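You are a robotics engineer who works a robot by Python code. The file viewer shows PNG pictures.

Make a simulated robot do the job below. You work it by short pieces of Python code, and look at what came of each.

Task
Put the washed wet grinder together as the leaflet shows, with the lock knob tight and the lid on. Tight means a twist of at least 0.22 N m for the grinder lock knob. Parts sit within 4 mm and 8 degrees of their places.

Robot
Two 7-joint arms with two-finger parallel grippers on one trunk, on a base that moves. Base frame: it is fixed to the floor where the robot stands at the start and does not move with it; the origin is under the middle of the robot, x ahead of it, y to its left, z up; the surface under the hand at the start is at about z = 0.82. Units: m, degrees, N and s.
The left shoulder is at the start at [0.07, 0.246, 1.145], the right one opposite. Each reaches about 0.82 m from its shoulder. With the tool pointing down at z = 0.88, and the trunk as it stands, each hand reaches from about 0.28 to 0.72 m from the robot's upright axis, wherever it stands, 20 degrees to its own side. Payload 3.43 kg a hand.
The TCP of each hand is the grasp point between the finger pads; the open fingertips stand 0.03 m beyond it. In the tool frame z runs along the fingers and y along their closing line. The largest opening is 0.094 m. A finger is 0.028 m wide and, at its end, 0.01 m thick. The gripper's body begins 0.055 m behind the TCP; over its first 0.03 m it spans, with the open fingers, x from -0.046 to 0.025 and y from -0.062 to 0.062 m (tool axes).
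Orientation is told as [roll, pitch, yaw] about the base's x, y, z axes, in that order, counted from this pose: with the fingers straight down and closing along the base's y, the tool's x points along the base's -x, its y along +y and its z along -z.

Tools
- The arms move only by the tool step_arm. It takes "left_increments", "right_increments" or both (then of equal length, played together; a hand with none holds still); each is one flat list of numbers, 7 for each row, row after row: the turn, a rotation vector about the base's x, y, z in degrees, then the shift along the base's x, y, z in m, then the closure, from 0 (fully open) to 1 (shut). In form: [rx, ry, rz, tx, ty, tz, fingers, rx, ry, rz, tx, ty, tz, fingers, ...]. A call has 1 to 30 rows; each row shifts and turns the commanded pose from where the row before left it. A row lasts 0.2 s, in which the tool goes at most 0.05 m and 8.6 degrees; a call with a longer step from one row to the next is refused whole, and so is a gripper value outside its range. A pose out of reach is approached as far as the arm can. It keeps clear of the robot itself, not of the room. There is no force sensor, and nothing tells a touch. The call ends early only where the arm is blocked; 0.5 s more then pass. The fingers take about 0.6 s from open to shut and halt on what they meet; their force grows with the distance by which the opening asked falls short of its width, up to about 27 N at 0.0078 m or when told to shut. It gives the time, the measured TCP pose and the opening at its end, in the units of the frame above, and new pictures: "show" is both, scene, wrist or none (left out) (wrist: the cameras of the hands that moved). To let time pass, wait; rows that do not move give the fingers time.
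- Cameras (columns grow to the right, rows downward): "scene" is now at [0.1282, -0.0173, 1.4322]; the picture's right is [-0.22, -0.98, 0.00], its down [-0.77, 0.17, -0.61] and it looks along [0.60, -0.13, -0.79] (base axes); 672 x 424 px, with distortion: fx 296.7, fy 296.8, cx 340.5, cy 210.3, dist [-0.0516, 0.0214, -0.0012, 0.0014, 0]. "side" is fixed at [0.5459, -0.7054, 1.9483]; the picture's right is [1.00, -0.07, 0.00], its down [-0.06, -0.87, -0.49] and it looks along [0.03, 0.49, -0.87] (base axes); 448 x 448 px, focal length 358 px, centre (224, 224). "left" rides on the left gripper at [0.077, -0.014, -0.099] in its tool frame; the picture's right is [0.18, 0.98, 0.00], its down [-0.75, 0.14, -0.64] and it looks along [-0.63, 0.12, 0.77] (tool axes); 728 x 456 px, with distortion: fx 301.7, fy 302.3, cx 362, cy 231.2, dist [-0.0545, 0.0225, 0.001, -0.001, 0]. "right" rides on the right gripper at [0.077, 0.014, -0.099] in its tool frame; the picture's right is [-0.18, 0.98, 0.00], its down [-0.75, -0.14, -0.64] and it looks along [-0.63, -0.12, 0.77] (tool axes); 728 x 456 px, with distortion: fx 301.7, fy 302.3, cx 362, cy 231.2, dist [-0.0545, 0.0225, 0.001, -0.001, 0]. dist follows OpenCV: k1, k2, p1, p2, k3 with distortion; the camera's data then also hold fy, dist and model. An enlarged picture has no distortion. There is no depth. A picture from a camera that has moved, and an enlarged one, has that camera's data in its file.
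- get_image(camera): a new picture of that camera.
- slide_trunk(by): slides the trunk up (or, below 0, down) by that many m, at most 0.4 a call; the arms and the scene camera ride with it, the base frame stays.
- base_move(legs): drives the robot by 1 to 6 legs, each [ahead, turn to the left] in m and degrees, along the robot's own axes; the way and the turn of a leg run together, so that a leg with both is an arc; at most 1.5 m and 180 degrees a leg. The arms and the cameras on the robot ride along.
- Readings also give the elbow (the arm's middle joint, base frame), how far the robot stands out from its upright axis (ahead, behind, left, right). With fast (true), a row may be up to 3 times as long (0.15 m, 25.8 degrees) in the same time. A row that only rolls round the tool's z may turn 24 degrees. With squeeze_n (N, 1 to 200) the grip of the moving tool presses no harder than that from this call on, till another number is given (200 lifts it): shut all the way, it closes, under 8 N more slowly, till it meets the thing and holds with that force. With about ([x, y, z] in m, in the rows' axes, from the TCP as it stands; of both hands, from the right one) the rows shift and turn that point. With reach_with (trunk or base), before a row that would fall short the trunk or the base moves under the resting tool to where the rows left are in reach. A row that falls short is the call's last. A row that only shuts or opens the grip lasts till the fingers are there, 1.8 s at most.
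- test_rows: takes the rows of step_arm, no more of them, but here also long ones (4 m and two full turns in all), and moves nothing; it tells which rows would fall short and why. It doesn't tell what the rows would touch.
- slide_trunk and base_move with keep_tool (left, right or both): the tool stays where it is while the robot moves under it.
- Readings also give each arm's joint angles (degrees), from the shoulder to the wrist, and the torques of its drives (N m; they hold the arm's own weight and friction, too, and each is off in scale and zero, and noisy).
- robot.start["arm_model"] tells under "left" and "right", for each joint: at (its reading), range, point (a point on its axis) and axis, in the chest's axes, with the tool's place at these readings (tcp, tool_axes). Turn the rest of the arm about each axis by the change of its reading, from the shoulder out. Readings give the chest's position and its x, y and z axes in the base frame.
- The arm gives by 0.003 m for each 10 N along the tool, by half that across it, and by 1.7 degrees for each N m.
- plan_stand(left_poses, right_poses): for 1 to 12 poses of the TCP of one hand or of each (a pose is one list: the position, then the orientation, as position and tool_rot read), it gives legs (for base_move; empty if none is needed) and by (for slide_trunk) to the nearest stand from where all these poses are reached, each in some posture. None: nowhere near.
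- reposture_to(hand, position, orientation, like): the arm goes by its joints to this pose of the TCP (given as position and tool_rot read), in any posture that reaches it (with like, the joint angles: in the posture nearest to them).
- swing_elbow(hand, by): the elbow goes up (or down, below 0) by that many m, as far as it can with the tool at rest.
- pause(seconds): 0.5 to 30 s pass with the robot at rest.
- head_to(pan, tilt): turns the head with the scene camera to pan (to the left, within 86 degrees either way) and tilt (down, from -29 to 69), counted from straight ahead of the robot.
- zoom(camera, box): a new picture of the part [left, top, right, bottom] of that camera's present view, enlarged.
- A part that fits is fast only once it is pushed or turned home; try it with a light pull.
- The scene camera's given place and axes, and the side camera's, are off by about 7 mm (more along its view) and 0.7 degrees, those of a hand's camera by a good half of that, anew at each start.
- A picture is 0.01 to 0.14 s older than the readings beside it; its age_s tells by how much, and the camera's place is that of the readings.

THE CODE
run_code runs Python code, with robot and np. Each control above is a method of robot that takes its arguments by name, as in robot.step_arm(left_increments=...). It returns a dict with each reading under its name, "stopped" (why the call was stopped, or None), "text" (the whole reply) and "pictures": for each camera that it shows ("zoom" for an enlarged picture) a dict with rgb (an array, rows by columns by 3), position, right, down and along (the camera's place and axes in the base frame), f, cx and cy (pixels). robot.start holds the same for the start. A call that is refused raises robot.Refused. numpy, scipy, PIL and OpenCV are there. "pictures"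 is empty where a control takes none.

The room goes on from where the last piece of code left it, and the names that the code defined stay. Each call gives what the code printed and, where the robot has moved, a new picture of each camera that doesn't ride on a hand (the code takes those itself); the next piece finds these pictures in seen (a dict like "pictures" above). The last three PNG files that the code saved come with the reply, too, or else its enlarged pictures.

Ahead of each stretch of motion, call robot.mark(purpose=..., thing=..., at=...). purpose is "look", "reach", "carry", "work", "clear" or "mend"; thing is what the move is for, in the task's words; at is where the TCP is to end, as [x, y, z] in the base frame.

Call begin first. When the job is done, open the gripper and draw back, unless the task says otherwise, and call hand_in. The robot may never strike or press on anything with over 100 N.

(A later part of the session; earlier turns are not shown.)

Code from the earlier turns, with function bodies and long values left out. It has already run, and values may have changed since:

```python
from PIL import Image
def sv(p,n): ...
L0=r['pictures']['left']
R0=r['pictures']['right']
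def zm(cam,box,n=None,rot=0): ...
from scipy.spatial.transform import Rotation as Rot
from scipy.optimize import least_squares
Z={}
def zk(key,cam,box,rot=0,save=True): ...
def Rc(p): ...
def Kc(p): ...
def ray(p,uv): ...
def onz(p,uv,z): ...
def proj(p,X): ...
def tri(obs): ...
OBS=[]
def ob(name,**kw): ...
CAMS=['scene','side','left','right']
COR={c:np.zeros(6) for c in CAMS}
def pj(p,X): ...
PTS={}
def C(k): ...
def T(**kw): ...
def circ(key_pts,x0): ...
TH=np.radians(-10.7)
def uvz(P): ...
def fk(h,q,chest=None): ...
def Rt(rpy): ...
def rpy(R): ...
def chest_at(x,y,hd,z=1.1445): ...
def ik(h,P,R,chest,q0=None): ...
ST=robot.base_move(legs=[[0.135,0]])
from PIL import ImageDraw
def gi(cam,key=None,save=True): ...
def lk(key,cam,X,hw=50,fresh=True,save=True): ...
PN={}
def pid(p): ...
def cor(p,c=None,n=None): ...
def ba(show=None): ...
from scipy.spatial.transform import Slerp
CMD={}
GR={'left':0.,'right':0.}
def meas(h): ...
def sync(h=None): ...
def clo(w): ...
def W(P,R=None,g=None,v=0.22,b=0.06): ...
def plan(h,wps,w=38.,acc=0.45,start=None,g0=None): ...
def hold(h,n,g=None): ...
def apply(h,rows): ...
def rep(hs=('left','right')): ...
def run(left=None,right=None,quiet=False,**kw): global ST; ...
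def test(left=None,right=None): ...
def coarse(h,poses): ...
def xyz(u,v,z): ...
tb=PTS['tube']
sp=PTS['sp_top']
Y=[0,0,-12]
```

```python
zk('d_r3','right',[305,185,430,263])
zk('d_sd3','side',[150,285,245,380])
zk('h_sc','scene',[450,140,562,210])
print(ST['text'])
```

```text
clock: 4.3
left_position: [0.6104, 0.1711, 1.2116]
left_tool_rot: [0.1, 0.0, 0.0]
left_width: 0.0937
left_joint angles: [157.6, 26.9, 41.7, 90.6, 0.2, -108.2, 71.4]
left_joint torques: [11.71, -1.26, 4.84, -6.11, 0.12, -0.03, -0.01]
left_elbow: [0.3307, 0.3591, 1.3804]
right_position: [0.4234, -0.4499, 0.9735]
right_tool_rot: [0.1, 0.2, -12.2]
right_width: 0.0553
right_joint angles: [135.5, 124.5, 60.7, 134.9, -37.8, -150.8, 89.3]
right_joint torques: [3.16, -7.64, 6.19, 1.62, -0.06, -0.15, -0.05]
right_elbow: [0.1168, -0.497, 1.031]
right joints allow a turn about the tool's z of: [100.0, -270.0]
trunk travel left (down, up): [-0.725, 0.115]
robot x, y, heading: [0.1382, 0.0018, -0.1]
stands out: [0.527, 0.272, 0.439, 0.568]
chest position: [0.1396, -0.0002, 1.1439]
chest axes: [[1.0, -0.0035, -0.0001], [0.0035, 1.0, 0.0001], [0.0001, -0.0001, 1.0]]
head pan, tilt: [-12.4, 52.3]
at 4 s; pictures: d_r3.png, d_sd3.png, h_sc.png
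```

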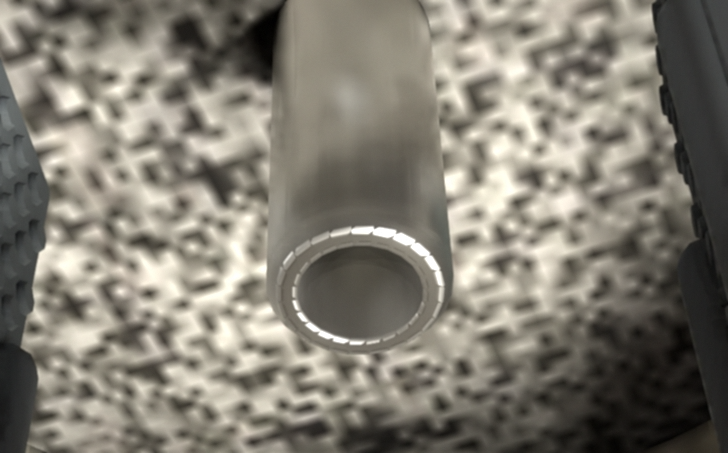

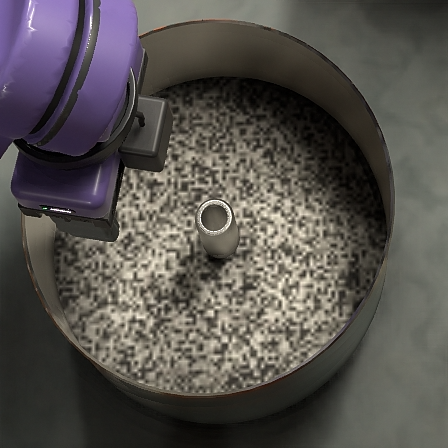

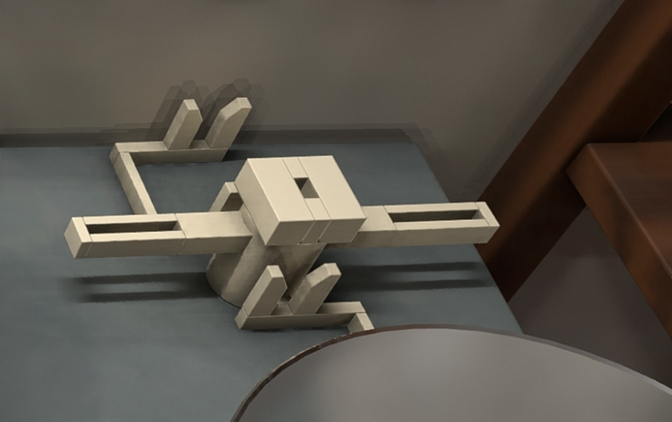

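```python
ob('tube2',d_r3=(360,290),d_sd3=(215,217))
ob('hubBL',h_sc=(365,217));ob('hubBR',h_sc=(331,155))
ob('hubTL',h_sc=(278,222),h_sd=(181,165));ob('hubTR',h_sc=(247,158),h_sd=(255,170))
ob('slot',h_sc=(306,188),h_sd=(220,209))
ob('armBL',h_sc=(500,226));ob('armBR',h_sc=(485,202))
ob('armTL',h_sc=(82,243),h_sd=(202,21));ob('armTR',h_sc=(72,217),h_sd=(232,24))
ob('fi1',h_sc=(330,268));ob('fi2',h_sc=(275,270))
ob('go1',h_sc=(242,101),h_sd=(379,254));ob('go2',h_sc=(189,102),h_sd=(379,206))
ba(['tube','hub','slot','arm','f','g','sp'])
print(onz(C('d_r3'),(360,290),.9054),onz(C('d_sd3'),(215,217),.9054))
for k,a,b in [('d_r3',(267,290),(453,290)),('d_r3',(292,292),(428,292))]: print(np.linalg.norm(onz(C(k),a,.905)-onz(C(k),b,.905)))
print('shaft',np.linalg.norm(onz(C('sp_sc2'),(317,160),.989)-onz(C('sp_sc2'),(355,160),.989)),'stud',np.linalg.norm(onz(C('sp_sc2'),(324,90),1.022)-onz(C('sp_sc2'),(341,90),1.022)))
```

```text
scene [ -2.4613  -5.3741 -11.6113] [-0.3166 -0.2853 -0.6245]
side [ 0.0164  1.2426 -3.1246] [-0.1269  0.1559 -0.3856]
left [-0.6653 -1.8578  1.3718] [-0.2271 -0.2075 -0.189 ]
right [ 0.847  -0.7642  0.1919] [-0.0854 -0.0166  0.6058]
armBL [ 0.6991 -0.6481  0.8657] []
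armBR [ 0.7141 -0.6501  0.8657] [('h_sd', [-4.0, 1.5])]
armTL [ 0.7313 -0.456   0.8615] []
armTR [ 0.7473 -0.4586  0.8619] []
fi1 [ 0.6939 -0.5611  0.8608] []
fi2 [ 0.6994 -0.5378  0.8582] []
fo1 [ 0.6367 -0.5525  0.8608] []
fo2 [ 0.6417 -0.5288  0.858 ] []
go1 [ 0.8055 -0.5788  0.8606] []
go2 [ 0.8112 -0.5548  0.8583] []
hubBL [ 0.701  -0.5718  0.8839] []
hubBR [ 0.74  -0.577  0.885] [('h_sd', [2.3, -1.3])]
hubTL [ 0.7075 -0.5324  0.8829] []
hubTR [ 0.745  -0.5373  0.8856] []
knob [0.6465 0.1653 0.8463] [('s_sc', [-0.5, 3.8])]
slot [ 0.7239 -0.5551  0.884 ] []
sp_top [ 0.7308 -0.0838  1.0305] []
tube [ 0.4259 -0.4508  0.9049] []
tube2 [ 0.4849 -0.4718  0.9047] []
rms 0.7660975447288513
[ 0.4843 -0.4715  0.9054] [ 0.4851 -0.4718  0.9054]
0.023502146621263337
0.017201060524273105
shaft 0.01378522125827018 stud 0.0059204034160832185
at 4 s; pictures: none, as the robot has not moved
```

```python
tb=PTS['tube2']; sync('right')
robot.mark(purpose='reach',thing='drum',at=[float(tb[0]),float(tb[1]),0.905])
run(right=plan('right',[W([tb[0],tb[1],.962],Y,b=.025,v=.15),W([tb[0],tb[1],.905],Y,v=.1)]))
gi('right','R3'); lk('d_r4','right',tb,75,fresh=False); print(pj(C('d_r4'),tb))
```

```text
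rows 7 t 6.1 chest z 1.1434
right [ 0.4852 -0.472   0.9061] [-0.3, -0.1, -11.8] w 0.0553 err mm [ 0.3 -0.2  1.1] deg [-0.3 -0.   0.2] 
   q [147.7, 119.5, 38.1, 121.2, -63.2, -131.1, 70.5] tau [4.88, -9.84, 7.14, 3.23, -0.05, 0.03, -0.08] elbow uv [ 0.25 -0.47  1.02]
[[363.6492 228.7853]]
at 6 s; pictures: scene, side, R3.png, d_r4.png
```

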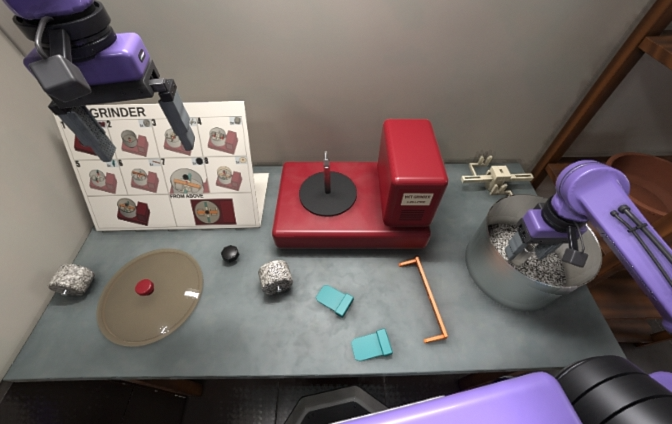

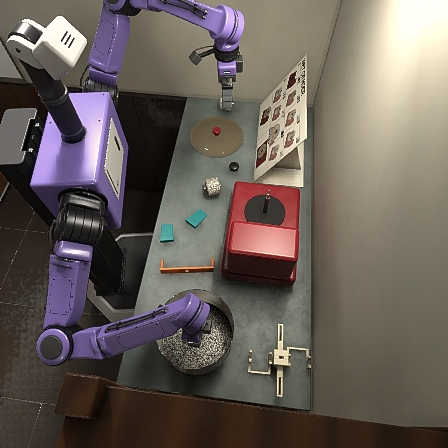

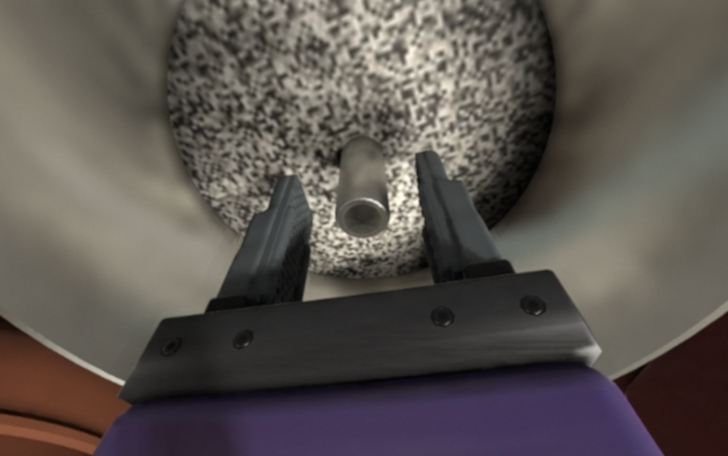

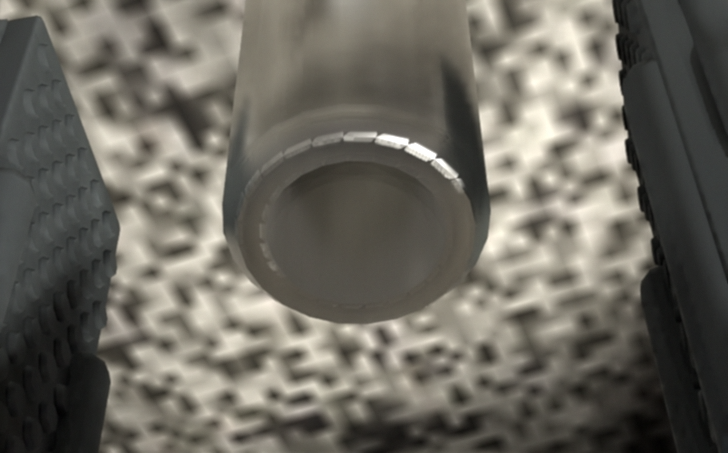

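```python
ob('tube2',d_r4=(356,233))
run(right=hold('right',1,1.0))
zk('g1','right',[290,150,440,245],save=False)
robot.mark(purpose='carry',thing='drum',at=[float(sp[0]),float(sp[1]),0.987])
P=CMD['right'][0]
if ST['right_width']>0.015:
    run(right=plan('right',[W(P+[0,0,.05],v=.1)],acc=.3))
    zk('g2','right',[290,150,440,245]); sv(Z['g1'],'g1.png'); gi('right','R4')
```

```text
rows 1 t 6.9 chest z 1.1434
right [ 0.4856 -0.4718  0.9058] [0.0, -0.2, -11.7] w 0.0234 err mm [ 0.7 -0.   0.8] deg [-0.  -0.2  0.3] 
   q [147.7, 119.6, 38.1, 121.1, -63.1, -130.9, 70.4] tau [4.96, -10.28, 7.93, 2.26, -0.59, -0.51, -0.04] elbow uv [ 0.25 -0.47  1.02]
rows 5 t 8.5 chest z 1.1436
right [ 0.4839 -0.4735  0.9574] [-0.3, -0.2, -11.7] w 0.0001 err mm [-1.  -1.7  2.4] deg [-0.3 -0.1  0.3] 
   q [144.0, 114.0, 47.4, 122.0, -51.0, -136.8, 77.0] tau [4.61, -10.5, 7.71, 1.62, 0.1, -0.08, -0.02] elbow uv [ 0.26 -0.48  1.05]
at 8 s; pictures: scene, side, g2.png, g1.png, R4.png
```

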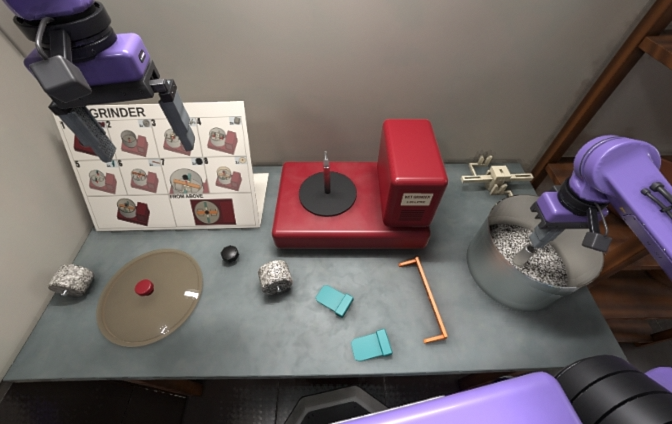

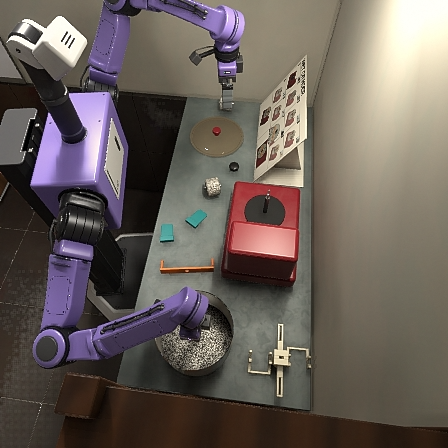

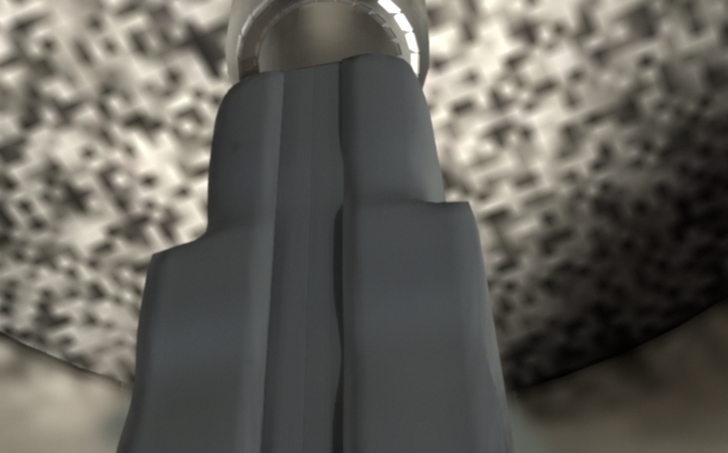

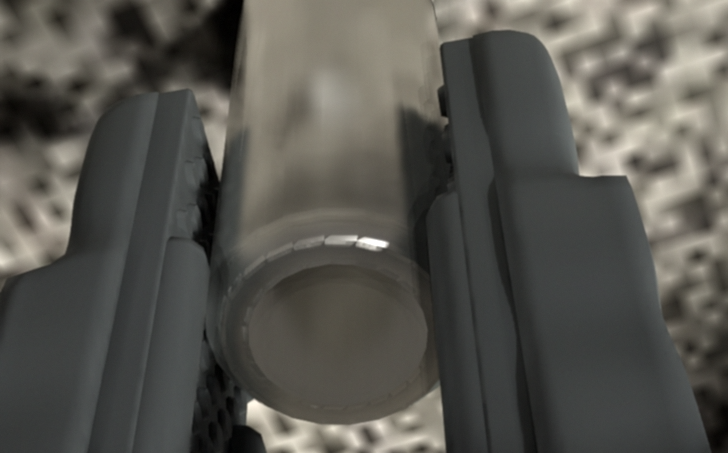

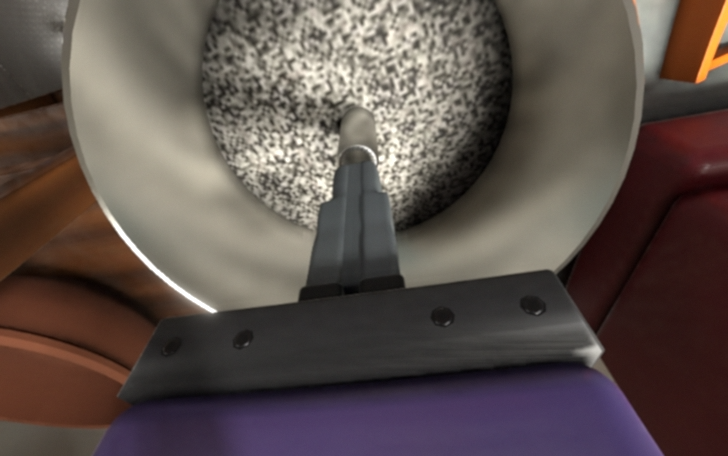

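```python
CAMT={'left':np.array([.077,-.014,-.099]),'right':np.array([.077,.014,-.099])}
def toolray(p,uv):
    # ray in the tool frame of the hand carrying the camera
    h=p['cam']; o,d=ray(cor(p,n=np.zeros(6)),uv); Rcam=Rc(p)
    return RCT[h]@(Rcam.T@(o-np.array(p['position'])))+PCT[h], RCT[h]@(Rcam.T@d)
RCT={};PCT={}
acc_={'left':[],'right':[]}
for h,p,s in [('left',L0,robot.start),('right',R0,robot.start),('left',gi('left'),ST),('right',gi('right'),ST)]:
    R=Rt(s[h+'_tool_rot']); print(h,R.T@(p['position']-np.array(s[h+'_position'])),(R.T@Rc(p)).T.ravel())
    acc_[h].append((R.T@(p['position']-np.array(s[h+'_position'])),R.T@Rc(p)))
for h in acc_:
    PCT[h]=np.mean([a for a,b in acc_[h]],0); RCT[h]=Rot.from_matrix([b for a,b in acc_[h]]).mean().as_matrix()
def toolpt(p,uv,ax,val):
    o,d=toolray(p,uv); return o+d*(val-o[ax])/d[ax]
print('tube in grip',toolpt(Z['g1'],(338,340),2,0.001),'before',toolpt(Z['d_r4'],(356,233),2,0.001))
zk('d_r5','right',[300,100,420,200]); zk('d_sc5','scene',[462,190,612,315]); zk('d_sd5','side',[150,285,245,380])
```

```text
left [ 0.0769 -0.0142 -0.0986] [ 0.183   0.9831 -0.0008 -0.7533  0.1397 -0.6427 -0.6317  0.1182  0.7662]
right [ 0.0782  0.0144 -0.1012] [-0.1847  0.9828 -0.0021 -0.753  -0.1429 -0.6423 -0.6315 -0.117   0.7665]
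left [ 0.0771 -0.0151 -0.1004] [ 0.1825  0.9832 -0.0009 -0.7535  0.1393 -0.6425 -0.6316  0.1179  0.7663]
right [ 0.0764  0.0143 -0.0994] [-0.1839  0.9829 -0.0015 -0.7529 -0.1418 -0.6427 -0.6319 -0.117   0.7661]
tube in grip [-0.     -0.0001  0.001 ] before [0.0008 0.0013 0.001 ]
at 8 s; pictures: d_r5.png, d_sc5.png, d_sd5.png
```

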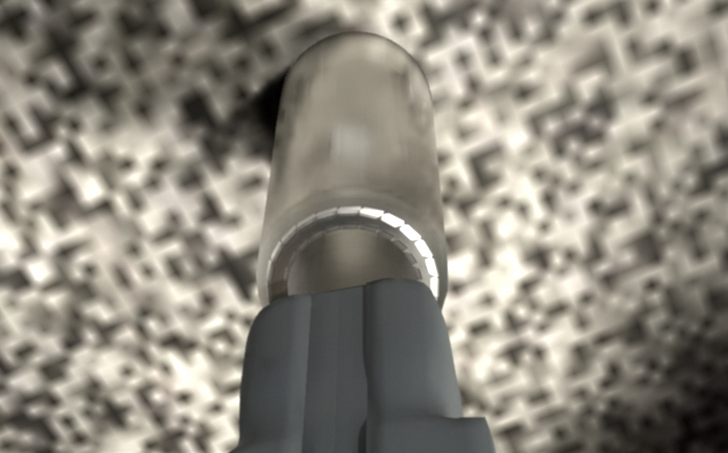

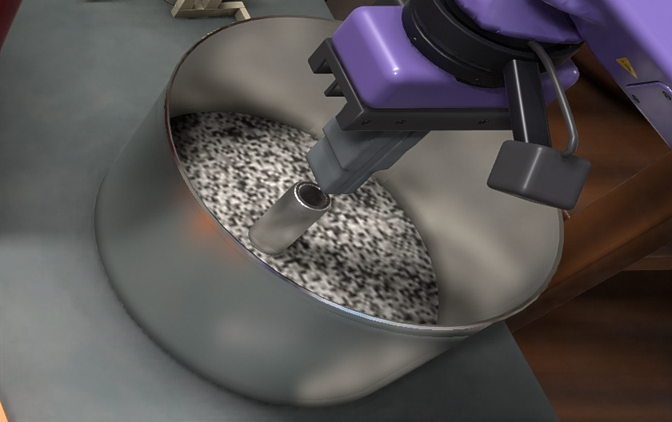

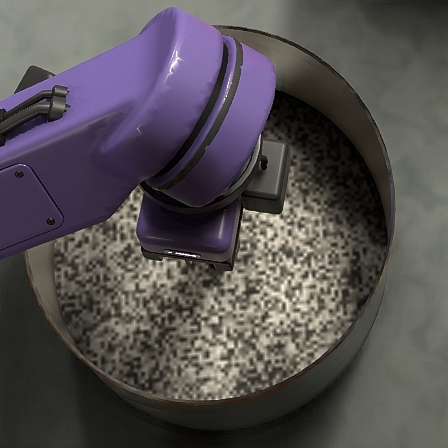

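```python
tb=onz(C('d_sc5'),(312,196),.9047); print(tb, onz(C('d_r5'),(353,283),.9047))
tb=(tb+onz(C('d_r5'),(353,283),.9047))/2
robot.mark(purpose='mend',thing='drum',at=[float(tb[0]),float(tb[1]),0.900])
sync('right')
rows=np.vstack([hold('right',1,clo(.045)),plan('right',[W([tb[0],tb[1],.94],Y,b=.01,v=.1),W([tb[0],tb[1],.900],Y,v=.1)],g0=clo(.045))])
run(right=rows)
zk('g0','right',[290,150,440,245],save=False); 
run(right=hold('right',3,1.0))
zk('g1','right',[290,150,440,245])
def taus(n=6):
    return np.mean([robot.get_image(camera='side').get('right_joint torques',np.zeros(7)) for i in range(n)],0)
P=CMD['right'][0]
run(right=plan('right',[W(P+[0,0,.012],v=.03)],acc=.2))
zk('g2','right',[290,150,440,245])
```

```text
[ 0.4847 -0.4753  0.9047] [ 0.4832 -0.4745  0.9047]
rows 5 t 10.2 chest z 1.1437
right [ 0.4853 -0.4745  0.8987] [0.2, 0.1, -12.2] w 0.0451 err mm [ 1.3  0.4 -1.3] deg [ 0.2  0.1 -0.2] 
   q [148.6, 120.7, 36.7, 120.5, -64.5, -130.7, 69.8] tau [5.1, -9.97, 7.35, 3.17, -0.06, 0.02, -0.05] elbow uv [ 0.25 -0.47  1.02]
rows 3 t 11.1 chest z 1.1437
right [ 0.4858 -0.4748  0.8969] [0.0, 0.0, -12.3] w 0.0232 err mm [ 1.8  0.1 -3.1] deg [ 0.   0.  -0.3] 
   q [148.5, 120.7, 36.8, 120.5, -64.6, -130.7, 69.8] tau [4.77, -10.18, 6.36, 4.0, 0.6, 0.44, -0.06] elbow uv [ 0.25 -0.47  1.02]
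rows 3 t 12.2 chest z 1.1444
right [ 0.4857 -0.4752  0.9041] [0.0, 0.2, -12.5] w 0.0231 err mm [ 1.7 -0.3 -7.9] deg [ 0.   0.2 -0.5] 
   q [147.5, 119.5, 38.3, 120.8, -62.8, -131.1, 71.0] tau [9.3, -13.81, 12.67, 5.28, 0.39, 0.11, -0.24] elbow uv [ 0.25 -0.47  1.03]
at 12 s; pictures: scene, side, g1.png, g2.png
```

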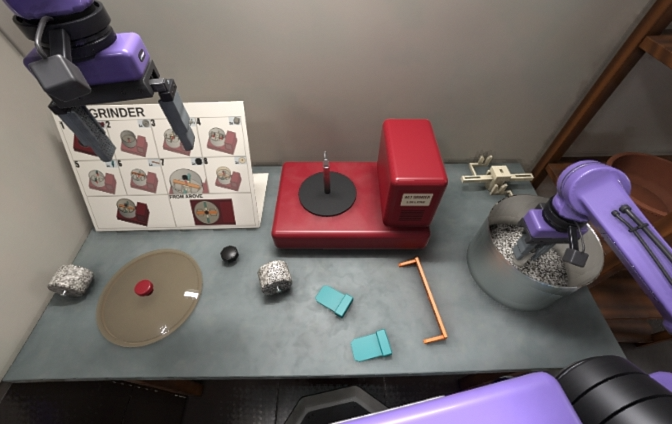

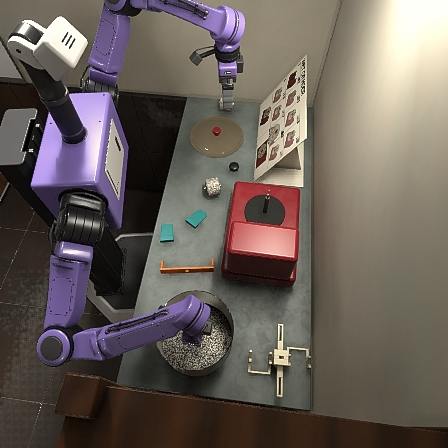

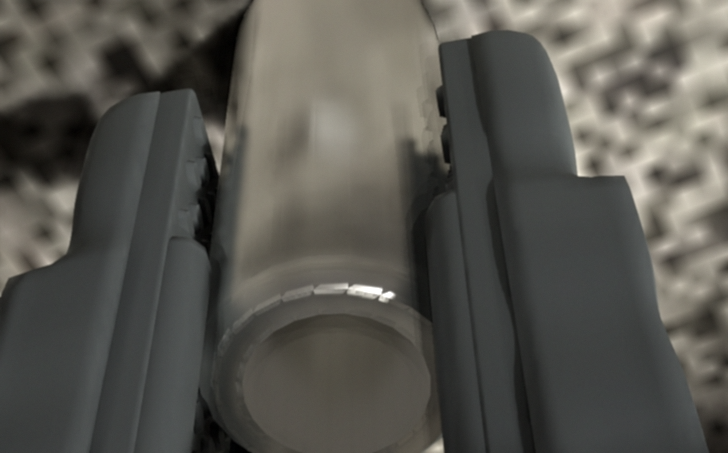

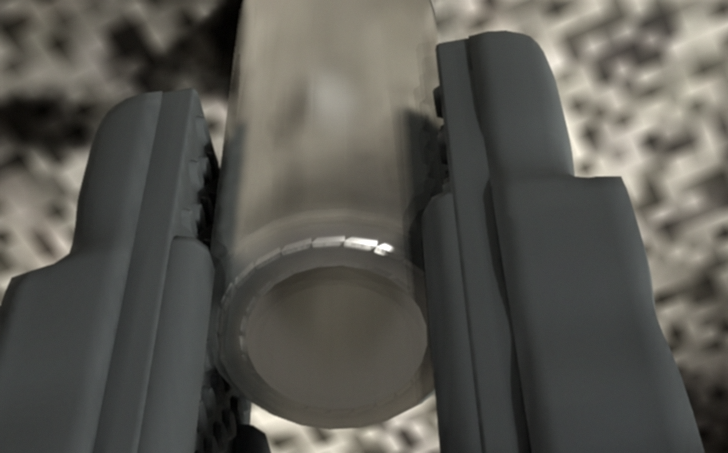

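```python
def jac(h,q,ch):
    P0,R0,_=fk(h,q,ch); J=np.zeros((6,7))
    for i in range(7):
        q2=np.array(q,float);q2[i]+=0.01; P,R,_=fk(h,q2,ch); J[:3,i]=(P-P0)/np.radians(.01); J[3:,i]=Rot.from_matrix(R@R0.T).as_rotvec()/np.radians(.01)
    return J
def chest(): return (np.array(ST['chest position']),np.array(ST['chest axes']).T)
q=ST['right_joint angles']; J=jac('right',q,chest())
dt=np.array([9.3,-13.81,12.67,5.28,0.39,0.11,-0.24])-np.array([4.61,-10.3,7.6,2.2,0,0,-.03])
print(J[2],'Fz',J[2]@dt/(J[2]@J[2]),np.linalg.lstsq(J[:3].T,dt,rcond=None)[0])
bx,by=0.1385,0.0
dr=np.array([.485,-.475]); 
print('bearing drum',np.degrees(np.arctan2(dr[1]-by,dr[0]-bx)),np.hypot(dr[1]-by,dr[0]-bx),'spindle',np.degrees(np.arctan2(sp[1]-by,sp[0]-bx)),np.hypot(sp[1]-by,sp[0]-bx))
for hd in (-35,-42,-48):
  ch=chest_at(bx,by,hd)
  for yaw in (-54,-40,-25):
    Rz=Rot.from_euler('z',yaw,degrees=True).as_matrix()
    for z in (.94,1.19):
      out=[]
      for h,s in (('left',1),('right',-1)):
        P=np.r_[dr,z]+Rz@[0,s*.108,0]; q,e,pts=ik(h,P,Rt([0,0,yaw]),ch); out+= [h,np.round(q).astype(int).tolist(),round(e,1),'el',np.round(uvz(pts[3]),2),'P',np.round(uvz(P),2)[:2]]
      print(hd,yaw,z,*out)
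```

```text
[ 0.2775 -0.191   0.3014  0.1212  0.0002 -0.0001  0.    ] Fz 17.685002465706447 [-2.6113  2.4222 19.5245]
bearing drum -53.89023309104899 0.5879517412169131 spindle -8.039650686107905 0.5979101069411024
-35 -54 0.94 left [99, -21, 53, 28, -21, -96, 53] 0.0 el [ 0.49 -0.    1.17] P [ 0.64 -0.3 ] right [131, 44, 32, 98, -41, -74, 72] 0.0 el [ 0.19 -0.47  1.27] P [ 0.49 -0.46]
-35 -54 1.19 left [115, -21, 90, 17, -27, -131, 69] 27.5 el [0.46 0.   1.25] P [ 0.64 -0.3 ] right [152, 36, 36, 82, -8, -112, 79] 0.0 el [ 0.16 -0.43  1.35] P [ 0.49 -0.46]
-35 -40 0.94 left [111, -18, 42, 48, -11, -83, 65] 0.0 el [0.49 0.02 1.22] P [ 0.62 -0.28] right [127, 42, 36, 91, -40, -76, 56] 0.0 el [ 0.2  -0.47  1.26] P [ 0.51 -0.47]
-35 -40 1.19 left [116, -21, 90, 18, -21, -137, 89] 10.8 el [0.46 0.01 1.26] P [ 0.62 -0.28] right [146, 35, 41, 74, -9, -115, 64] 0.0 el [ 0.18 -0.43  1.34] P [ 0.51 -0.47]
-35 -25 0.94 left [118, -17, 40, 59, -10, -76, 80] 0.0 el [0.49 0.02 1.25] P [ 0.59 -0.27] right [121, 39, 40, 83, -38, -79, 39] 0.0 el [ 0.22 -0.47  1.25] P [ 0.54 -0.48]
-35 -25 1.19 left [129, -21, 49, 29, 17, -125, 96] 0.0 el [0.45 0.02 1.29] P [ 0.59 -0.27] right [139, 32, 45, 65, -9, -119, 49] 0.0 el [ 0.21 -0.43  1.32] P [ 0.54 -0.48]
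-42 -54 0.94 left [111, -9, 42, 51, -15, -83, 53] 0.0 el [0.52 0.   1.22] P [ 0.64 -0.3 ] right [125, 32, 38, 90, -36, -73, 68] 0.0 el [ 0.19 -0.45  1.27] P [ 0.49 -0.46]
-42 -54 1.19 left [117, -19, 64, 11, 1, -138, 71] 5.8 el [ 0.47 -0.03  1.25] P [ 0.64 -0.3 ] right [144, 27, 42, 73, -5, -112, 75] 0.0 el [ 0.16 -0.41  1.35] P [ 0.49 -0.46]
-42 -40 0.94 left [117, -7, 40, 62, -15, -76, 67] 0.0 el [0.52 0.02 1.25] P [ 0.62 -0.28] right [120, 31, 41, 82, -35, -77, 53] 0.0 el [ 0.2  -0.45  1.26] P [ 0.51 -0.47]
-42 -40 1.19 left [129, -11, 48, 36, 12, -122, 80] 0.0 el [0.48 0.01 1.31] P [ 0.62 -0.28] right [138, 24, 46, 64, -6, -116, 61] 0.0 el [ 0.19 -0.41  1.33] P [ 0.51 -0.47]
-42 -25 0.94 left [122, -8, 38, 71, -13, -70, 82] 0.0 el [0.51 0.02 1.28] P [ 0.59 -0.27] right [115, 27, 45, 73, -34, -81, 36] 0.0 el [ 0.22 -0.45  1.24] P [ 0.54 -0.48]
-42 -25 1.19 left [137, -8, 45, 50, 13, -113, 93] 0.0 el [0.47 0.04 1.34] P [ 0.59 -0.27] right [131, 20, 50, 52, -5, -121, 46] 0.0 el [ 0.22 -0.4   1.31] P [ 0.54 -0.48]
-48 -54 0.94 left [115, 1, 41, 63, -19, -77, 55] 0.0 el [0.55 0.   1.25] P [ 0.64 -0.3 ] right [120, 23, 42, 82, -33, -75, 65] 0.0 el [ 0.18 -0.44  1.26] P [ 0.49 -0.46]
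-48 -54 1.19 left [128, -5, 47, 38, 9, -122, 67] 0.0 el [ 0.5  -0.    1.31] P [ 0.64 -0.3 ] right [138, 18, 46, 64, -2, -113, 72] 0.0 el [ 0.16 -0.39  1.34] P [ 0.49 -0.46]
-48 -40 0.94 left [121, 1, 38, 73, -19, -72, 70] 0.0 el [0.54 0.01 1.27] P [ 0.62 -0.28] right [116, 21, 45, 74, -32, -79, 50] 0.0 el [ 0.2  -0.44  1.25] P [ 0.51 -0.47]
-48 -40 1.19 left [136, -1, 45, 52, 8, -114, 80] 0.0 el [0.5  0.03 1.34] P [ 0.62 -0.28] right [132, 14, 50, 53, -2, -119, 58] 0.0 el [ 0.19 -0.39  1.32] P [ 0.51 -0.47]
-48 -25 0.94 left [126, -1, 35, 80, -16, -66, 84] 0.0 el [0.53 0.01 1.3 ] P [ 0.59 -0.27] right [111, 17, 48, 63, -30, -83, 33] 0.0 el [ 0.22 -0.43  1.23] P [ 0.54 -0.48]
-48 -25 1.19 left [142, 0, 42, 61, 10, -108, 94] 0.0 el [0.48 0.05 1.36] P [ 0.59 -0.27] right [125, 8, 53, 37, -1, -126, 44] 0.0 el [ 0.23 -0.38  1.3 ] P [ 0.54 -0.48]
at 12 s; pictures: none, as the robot has not moved
```

```python
gi('scene','S2',save=False)
im=Image.fromarray(Z['S2']['rgb']).resize((1344,848)); d=ImageDraw.Draw(im)
def line(p,A,B,col,s=2):
    uv=proj(cor(p),np.linspace(A,B,30))*s; d.line([tuple(x) for x in uv],fill=col,width=1)
for u,v,col in [(.60,-.58,'yellow'),(.60,-.62,'cyan'),(.91,-.58,'magenta')]: line(Z['S2'],xyz(u,v,.6),xyz(u,v,1.35),col)
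line(Z['S2'],xyz(.63,-.072,.9),xyz(.83,-.072,.9),'white');line(Z['S2'],xyz(.63,-.072,1.035),xyz(.83,-.072,1.035),'white')
im.save('o1.png')
im=Image.fromarray(Z['R1']['rgb']).resize((1456,912)); d=ImageDraw.Draw(im)
for u,v,col in [(.60,-.58,'yellow'),(.60,-.62,'cyan'),(.91,-.58,'magenta')]: line(Z['R1'],xyz(u,v,.6),xyz(u,v,1.0),col)
im.save('o2.png')
im=Image.fromarray(Z['R2']['rgb']).resize((1456,912)); d=ImageDraw.Draw(im)
for u,v,col in [(.60,-.58,'yellow'),(.60,-.62,'cyan'),(.91,-.58,'magenta')]: line(Z['R2'],xyz(u,v,.6),xyz(u,v,1.0),col)
im.save('o3.png')
```

```text
at 12 s; pictures: o1.png, o2.png, o3.png
```

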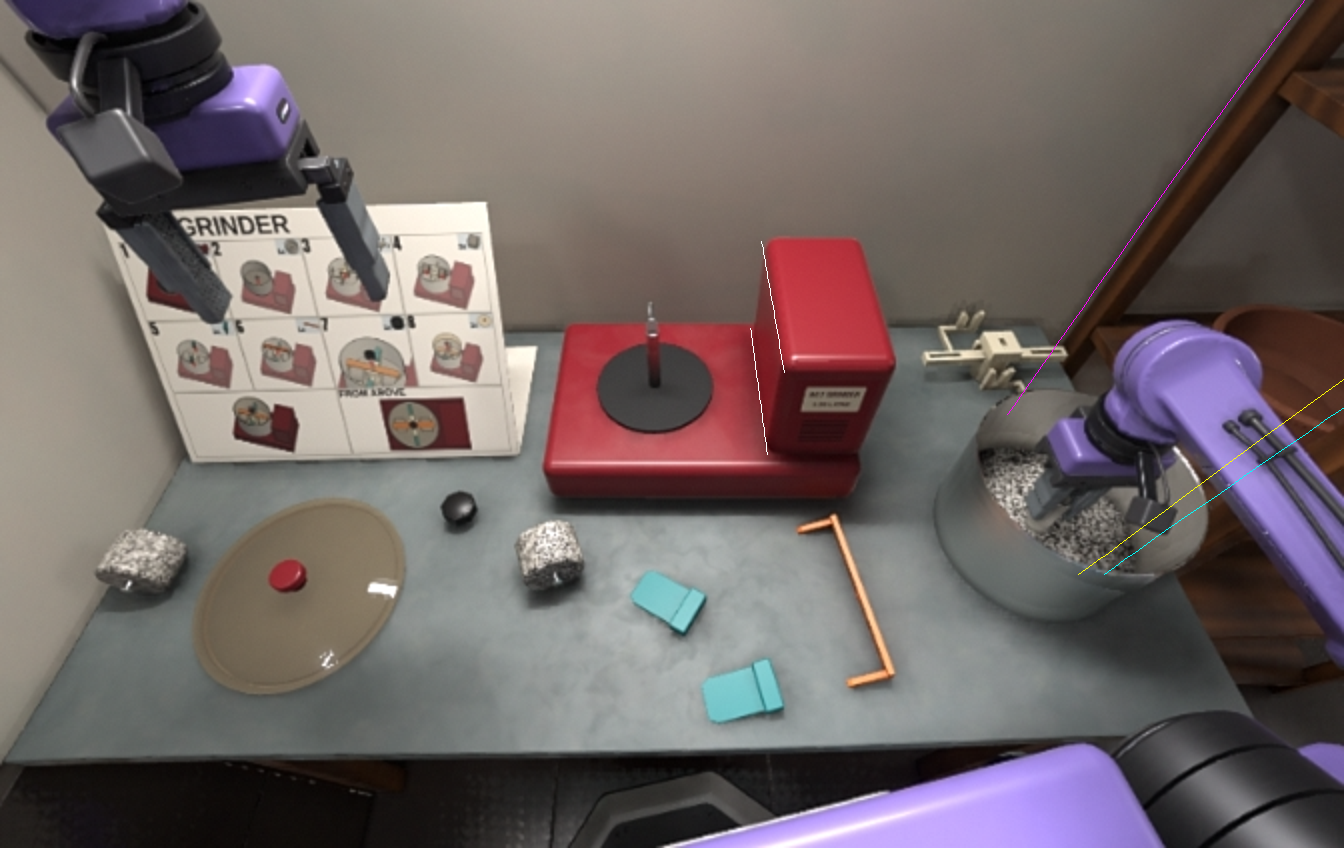

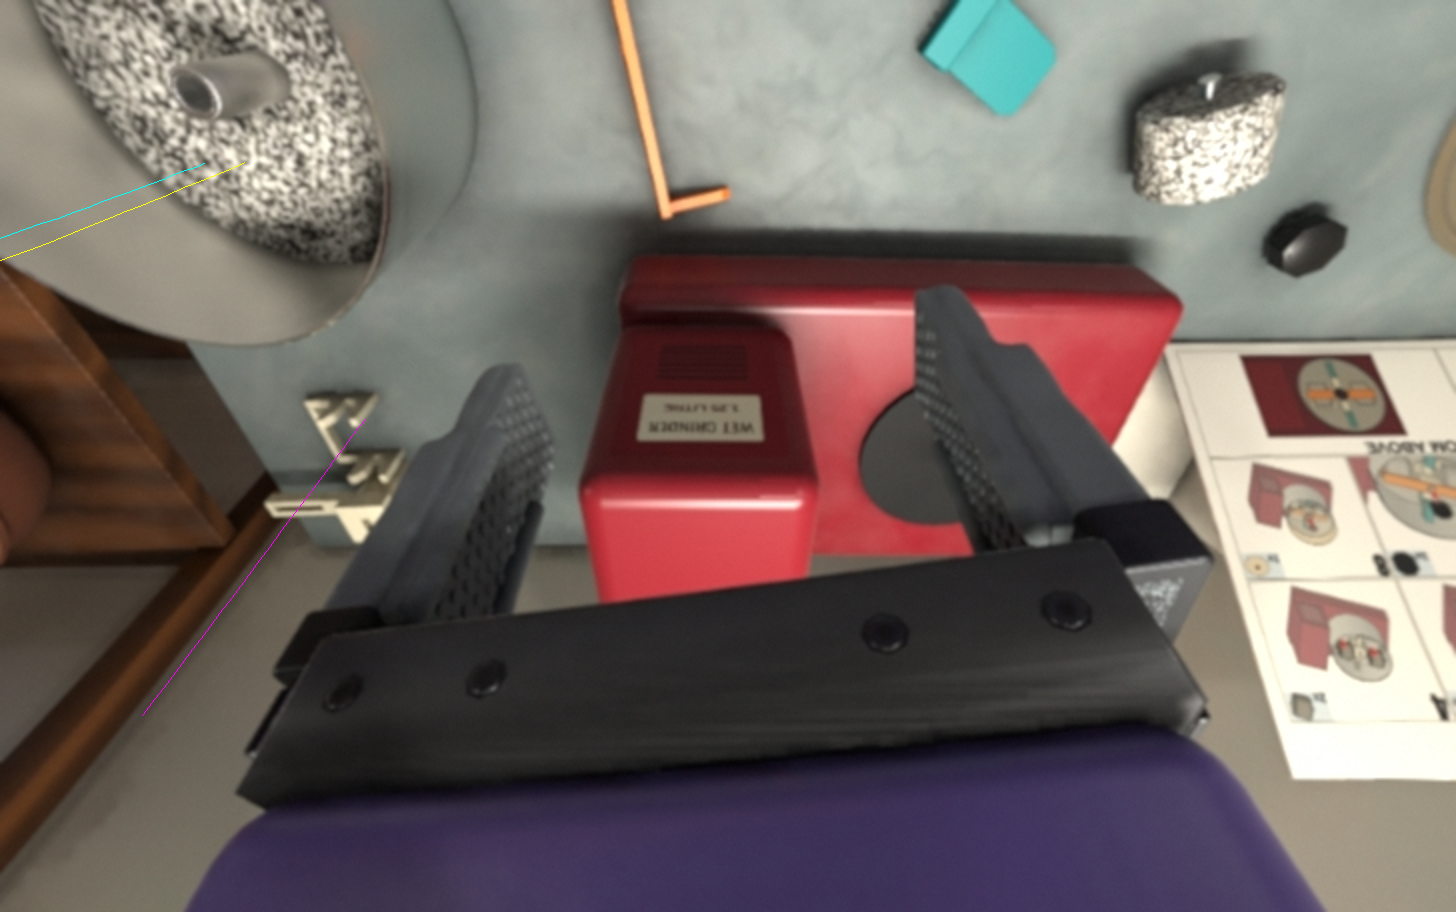

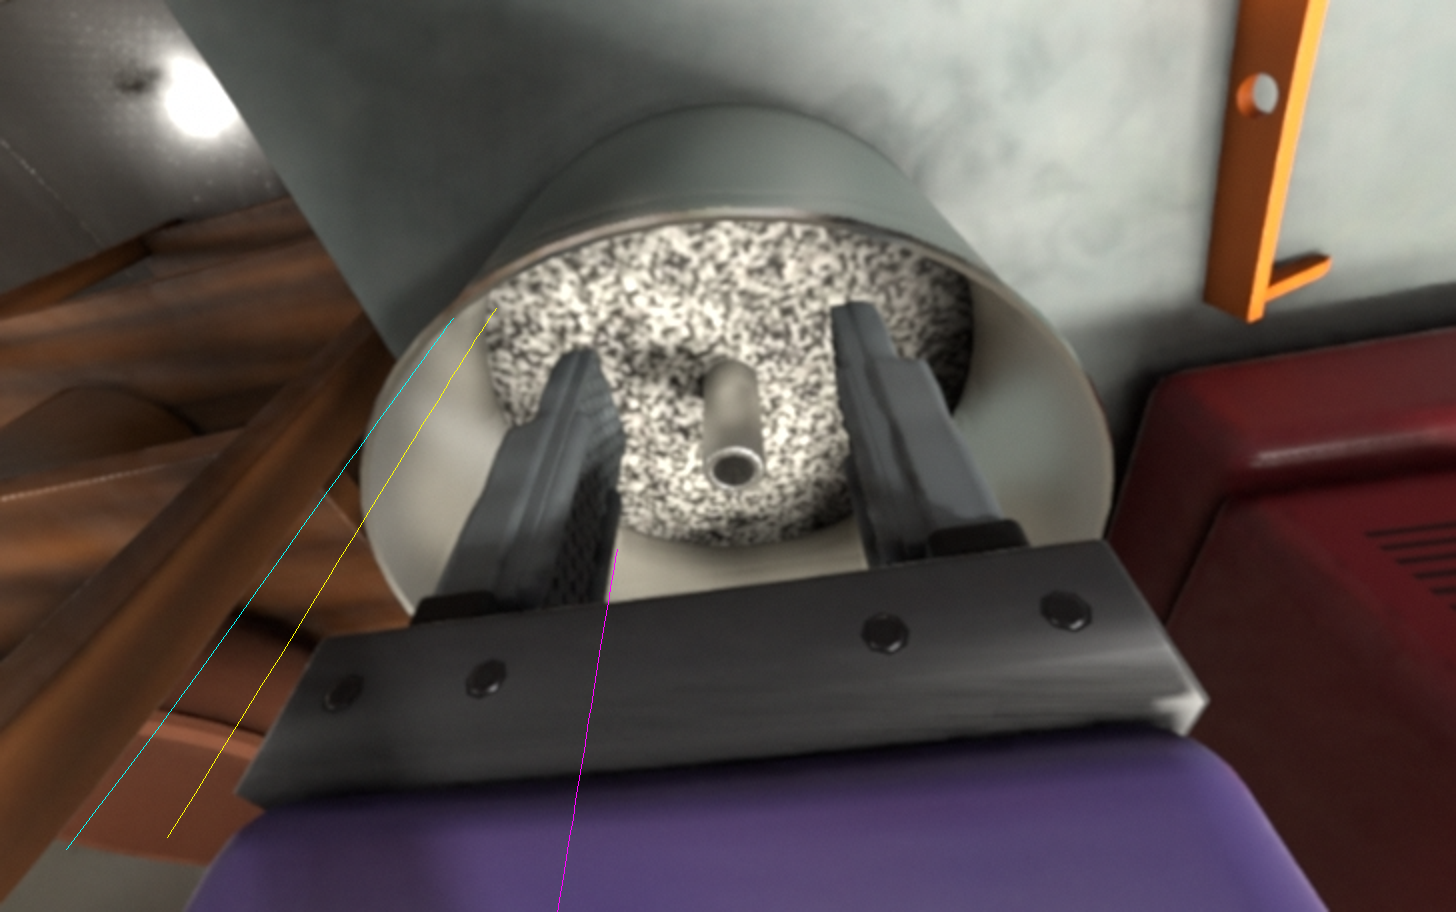

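```python
YD=-19.; dc=np.array([.485,-.475,0]); ey=np.array([-np.sin(np.radians(YD)),np.cos(np.radians(YD)),0]); RR_=.1085
pr=dc-RR_*ey; pl=dc+RR_*ey
robot.mark(purpose='mend',thing='drum',at=[float(pr[0]),float(pr[1]),0.935])
P=CMD['right'][0]
rows=np.vstack([hold('right',1,clo(.04)),plan('right',[W([P[0],P[1],.97],b=.03,v=.15),W(dc-.065*ey+[0,0,1.02],[0,0,YD])],g0=clo(.04))])
run(right=rows)
ST=robot.base_move(legs=[[0,-42]],keep_tool='right'); print(ST['text']); sync()
```

```text
rows 7 t 14.4 chest z 1.1461
right [ 0.4673 -0.535   1.0192] [0.3, 0.1, -19.2] w 0.0398 err mm [ 3.5  1.5 -0.8] deg [ 0.3 -0.  -0.2] 
   q [134.8, 111.7, 66.5, 113.4, -35.4, -149.4, 84.2] tau [3.97, -9.56, 7.76, 1.61, 0.09, -0.07, 0.03] elbow uv [ 0.25 -0.49  1.08]
clock: 21.1
left_position: [0.6042, -0.1874, 1.2111]
left_tool_rot: [0.2, -0.1, -42.0]
left_width: 0.0937
left_joint angles: [158.1, 26.4, 40.8, 90.9, 0.3, -107.4, 70.8]
left_joint torques: [12.18, -1.5, 4.77, -5.46, 0.1, 0.01, 0.1]
left_elbow: [0.5194, 0.1353, 1.3845]
right_position: [0.4684, -0.5346, 1.0176]
right_tool_rot: [0.0, 0.2, -19.2]
right_width: 0.0398
right_joint angles: [113.7, 27.4, 62.4, 71.7, -34.5, -98.9, 44.7]
right_joint torques: [16.41, -0.72, 7.34, -3.73, -0.02, 0.03, -0.04]
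right_elbow: [0.1402, -0.4817, 1.2403]
trunk travel left (down, up): [-0.726, 0.114]
robot x, y, heading: [0.1386, -0.0025, -42.3]
stands out: [0.66, 0.272, 0.437, 0.436]
chest position: [0.1399, -0.0002, 1.146]
chest axes: [[0.7415, -0.671, -0.0001], [0.671, 0.7415, -0.0001], [0.0002, 0.0, 1.0]]
head pan, tilt: [-12.4, 52.3]
at 21 s; pictures: scene, side
```

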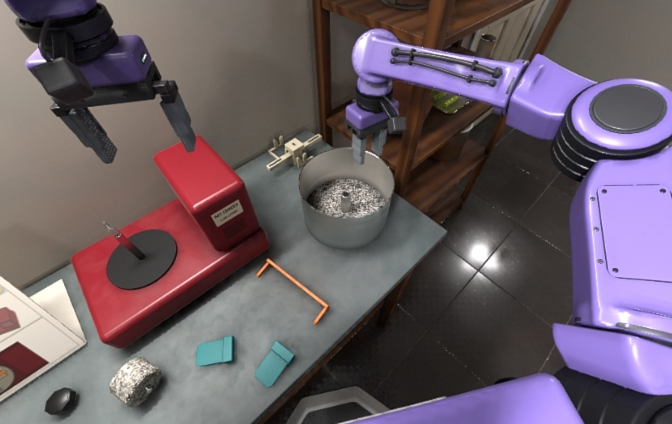

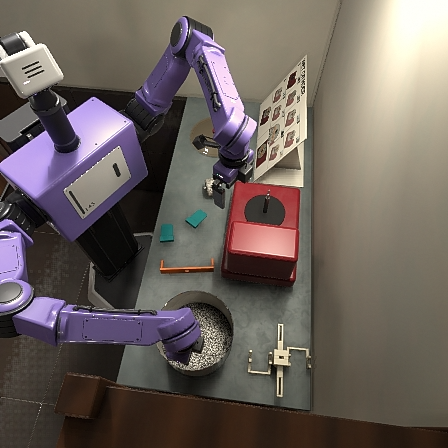

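```python
lk('d_sc6','scene',[.485,-.475,.9],75)
lk('sp_sc3','scene',[.73,-.083,.98],55)
lk('d_r6','right',[.485,-.475,.905],62)
print(pj(C('sp_sc3'),PTS['sp_top']))
```

```text
[[232.4728 115.1257]]
at 21 s; pictures: d_sc6.png, sp_sc3.png, d_r6.png
```

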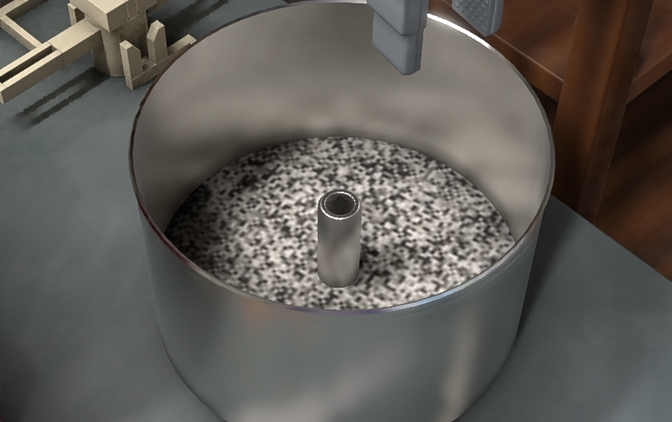

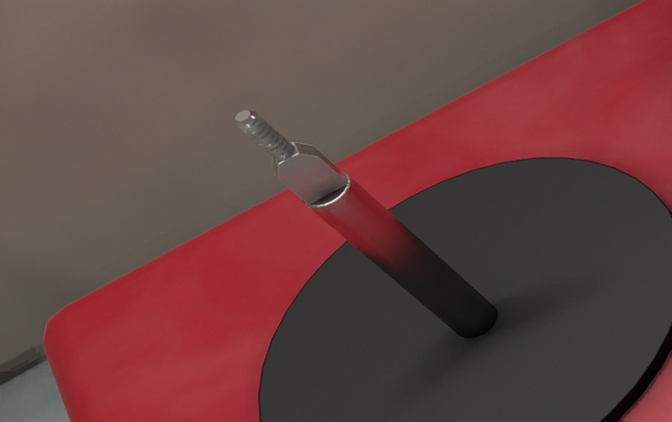

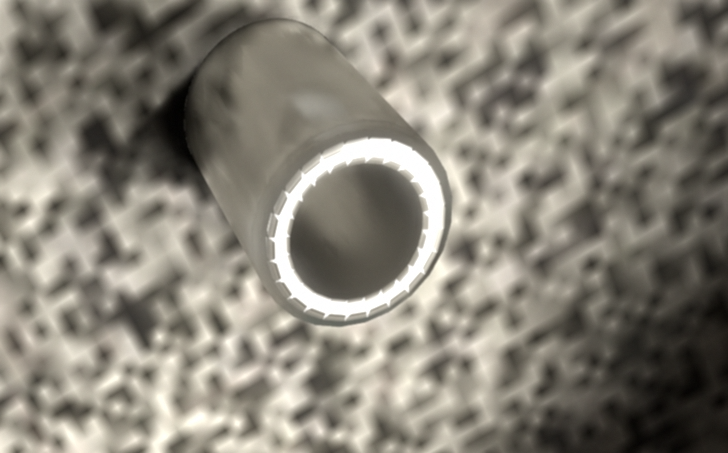

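```python
ob('sp_top',sp_sc3=(243,116)); ob('tube3',d_sc6=(340,205),d_r6=(356,231))
ba(['tube','sp'])
tb=PTS['tube3']; sp=PTS['sp_top']; dc=np.array([tb[0],tb[1],0])
print(onz(C('d_sc6'),(340,205),.9047),onz(C('d_r6'),(356,231),.9047))
print('rim',circ({'d_sc6':[(129,158),(555,160),(340,314),(200,275),(480,274)]},[.485,-.475,.955,.11]))
for uv in [(129,158),(133,158),(555,160),(551,160)]: print(np.linalg.norm(onz(C('d_sc6'),uv,.9555)[:2]-dc[:2]))
pr=dc-RR_*ey; pl=dc+RR_*ey; YY=[0,0,YD]
test(left=coarse('left',[(pl+[0,0,1.1],YY),(pl+[0,0,.935],YY),(pl+[0,0,1.11],YY),(pl+[0,0,1.19],YY)]),right=coarse('right',[(pr+[0,0,1.01],YY),(pr+[0,0,.935],YY),(pr+[0,0,1.11],YY),(pr+[0,0,1.19],YY)]))
```

```text
scene [ -2.4518  -4.9109 -13.0909] [-0.3487 -0.325  -0.5781]
side [-0.3456  1.7325 -3.9153] [-0.0857  0.1153 -0.342 ]
left [-0.1489 -2.0991  0.2791] [-0.2057 -0.1797 -0.1447]
right [ 0.891  -1.5546 -0.9743] [-0.067  -0.0166  0.6445]
armBR [ 0.7127 -0.6501  0.8654] [('h_sd', [-4.0, 1.5])]
hubBR [ 0.7387 -0.5769  0.8847] [('h_sd', [2.3, -1.3])]
knob [0.6454 0.166  0.8465] [('s_sc', [-0.4, 3.8])]
sp_top [ 0.7298 -0.0835  1.0306] []
tube [ 0.4244 -0.4505  0.9048] []
tube2 [ 0.4836 -0.4716  0.9052] []
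tube3 [ 0.4833 -0.4746  0.9065] []
rms 0.7557360669476295
[ 0.4841 -0.4759  0.9047] [ 0.484  -0.4744  0.9047]
rim (array([ 0.2221, -0.094 ,  1.4464,  0.    ]), array([-0.,  0.,  0.,  0., -0.]))
0.10798259064855245
0.10597241696067168
0.10830495320042491
0.10629840228932864
4 rows: every row is in reach
at 21 s; pictures: scene, side
```

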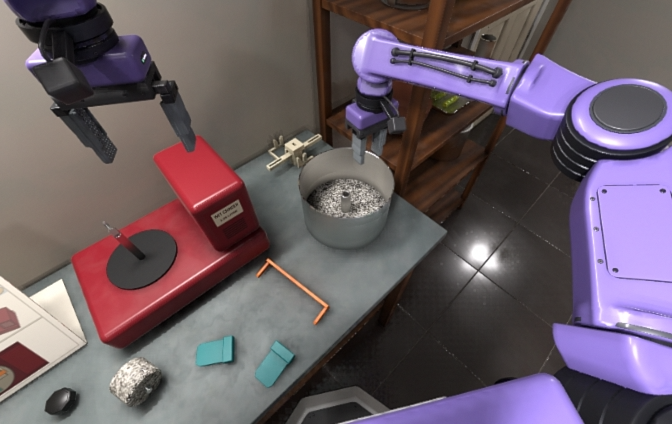

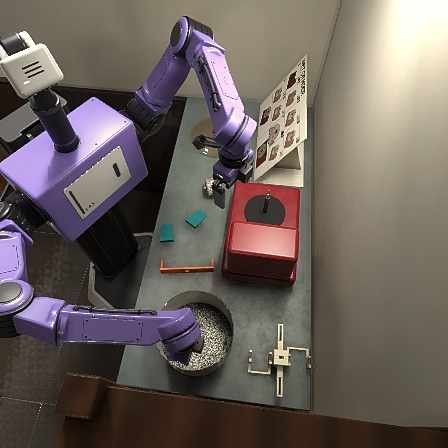

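```python
dc=np.array([.484,-.475,0]); RR_=.107; pr=dc-RR_*ey; pl=dc+RR_*ey
robot.mark(purpose='reach',thing='drum',at=[float(pr[0]),float(pr[1]),0.935])
rl=plan('left',[W(pl+[0,.01,1.13],YY,clo(.045),b=.08),W(pl+[0,0,1.0],YY,clo(.034))])
rr=plan('right',[W(pr+[0,0,1.0],YY,clo(.034),v=.05)])
rr=np.vstack([hold('right',max(0,len(rl)-len(rr))),rr])
run(left=rl,right=rr)
gi('left','L5');gi('right','R5')
```

```text
rows 10 t 23.7 chest z 1.1451
left [ 0.5191 -0.3743  0.9998] [0.0, -0.1, -19.0] w 0.0342 err mm [ 0.3 -0.5 -0.2] deg [-0.  -0.1  0. ] 
   q [131.2, -8.9, 37.5, 73.3, -4.2, -74.9, 87.9] tau [16.43, 4.64, 3.72, -5.97, 0.07, 0.03, -0.02] elbow uv [0.49 0.03 1.31]
right [ 0.4474 -0.5778  1.0014] [0.2, 0.1, -19.0] w 0.0344 err mm [-1.8 -1.6  1.4] deg [ 0.2  0.  -0. ] 
   q [111.8, 30.6, 61.0, 68.7, -36.1, -97.8, 38.2] tau [17.03, -1.17, 7.07, -3.13, 0.0, 0.0, -0.01] elbow uv [ 0.21 -0.46  1.23]
at 24 s; pictures: scene, side, L5.png, R5.png
```

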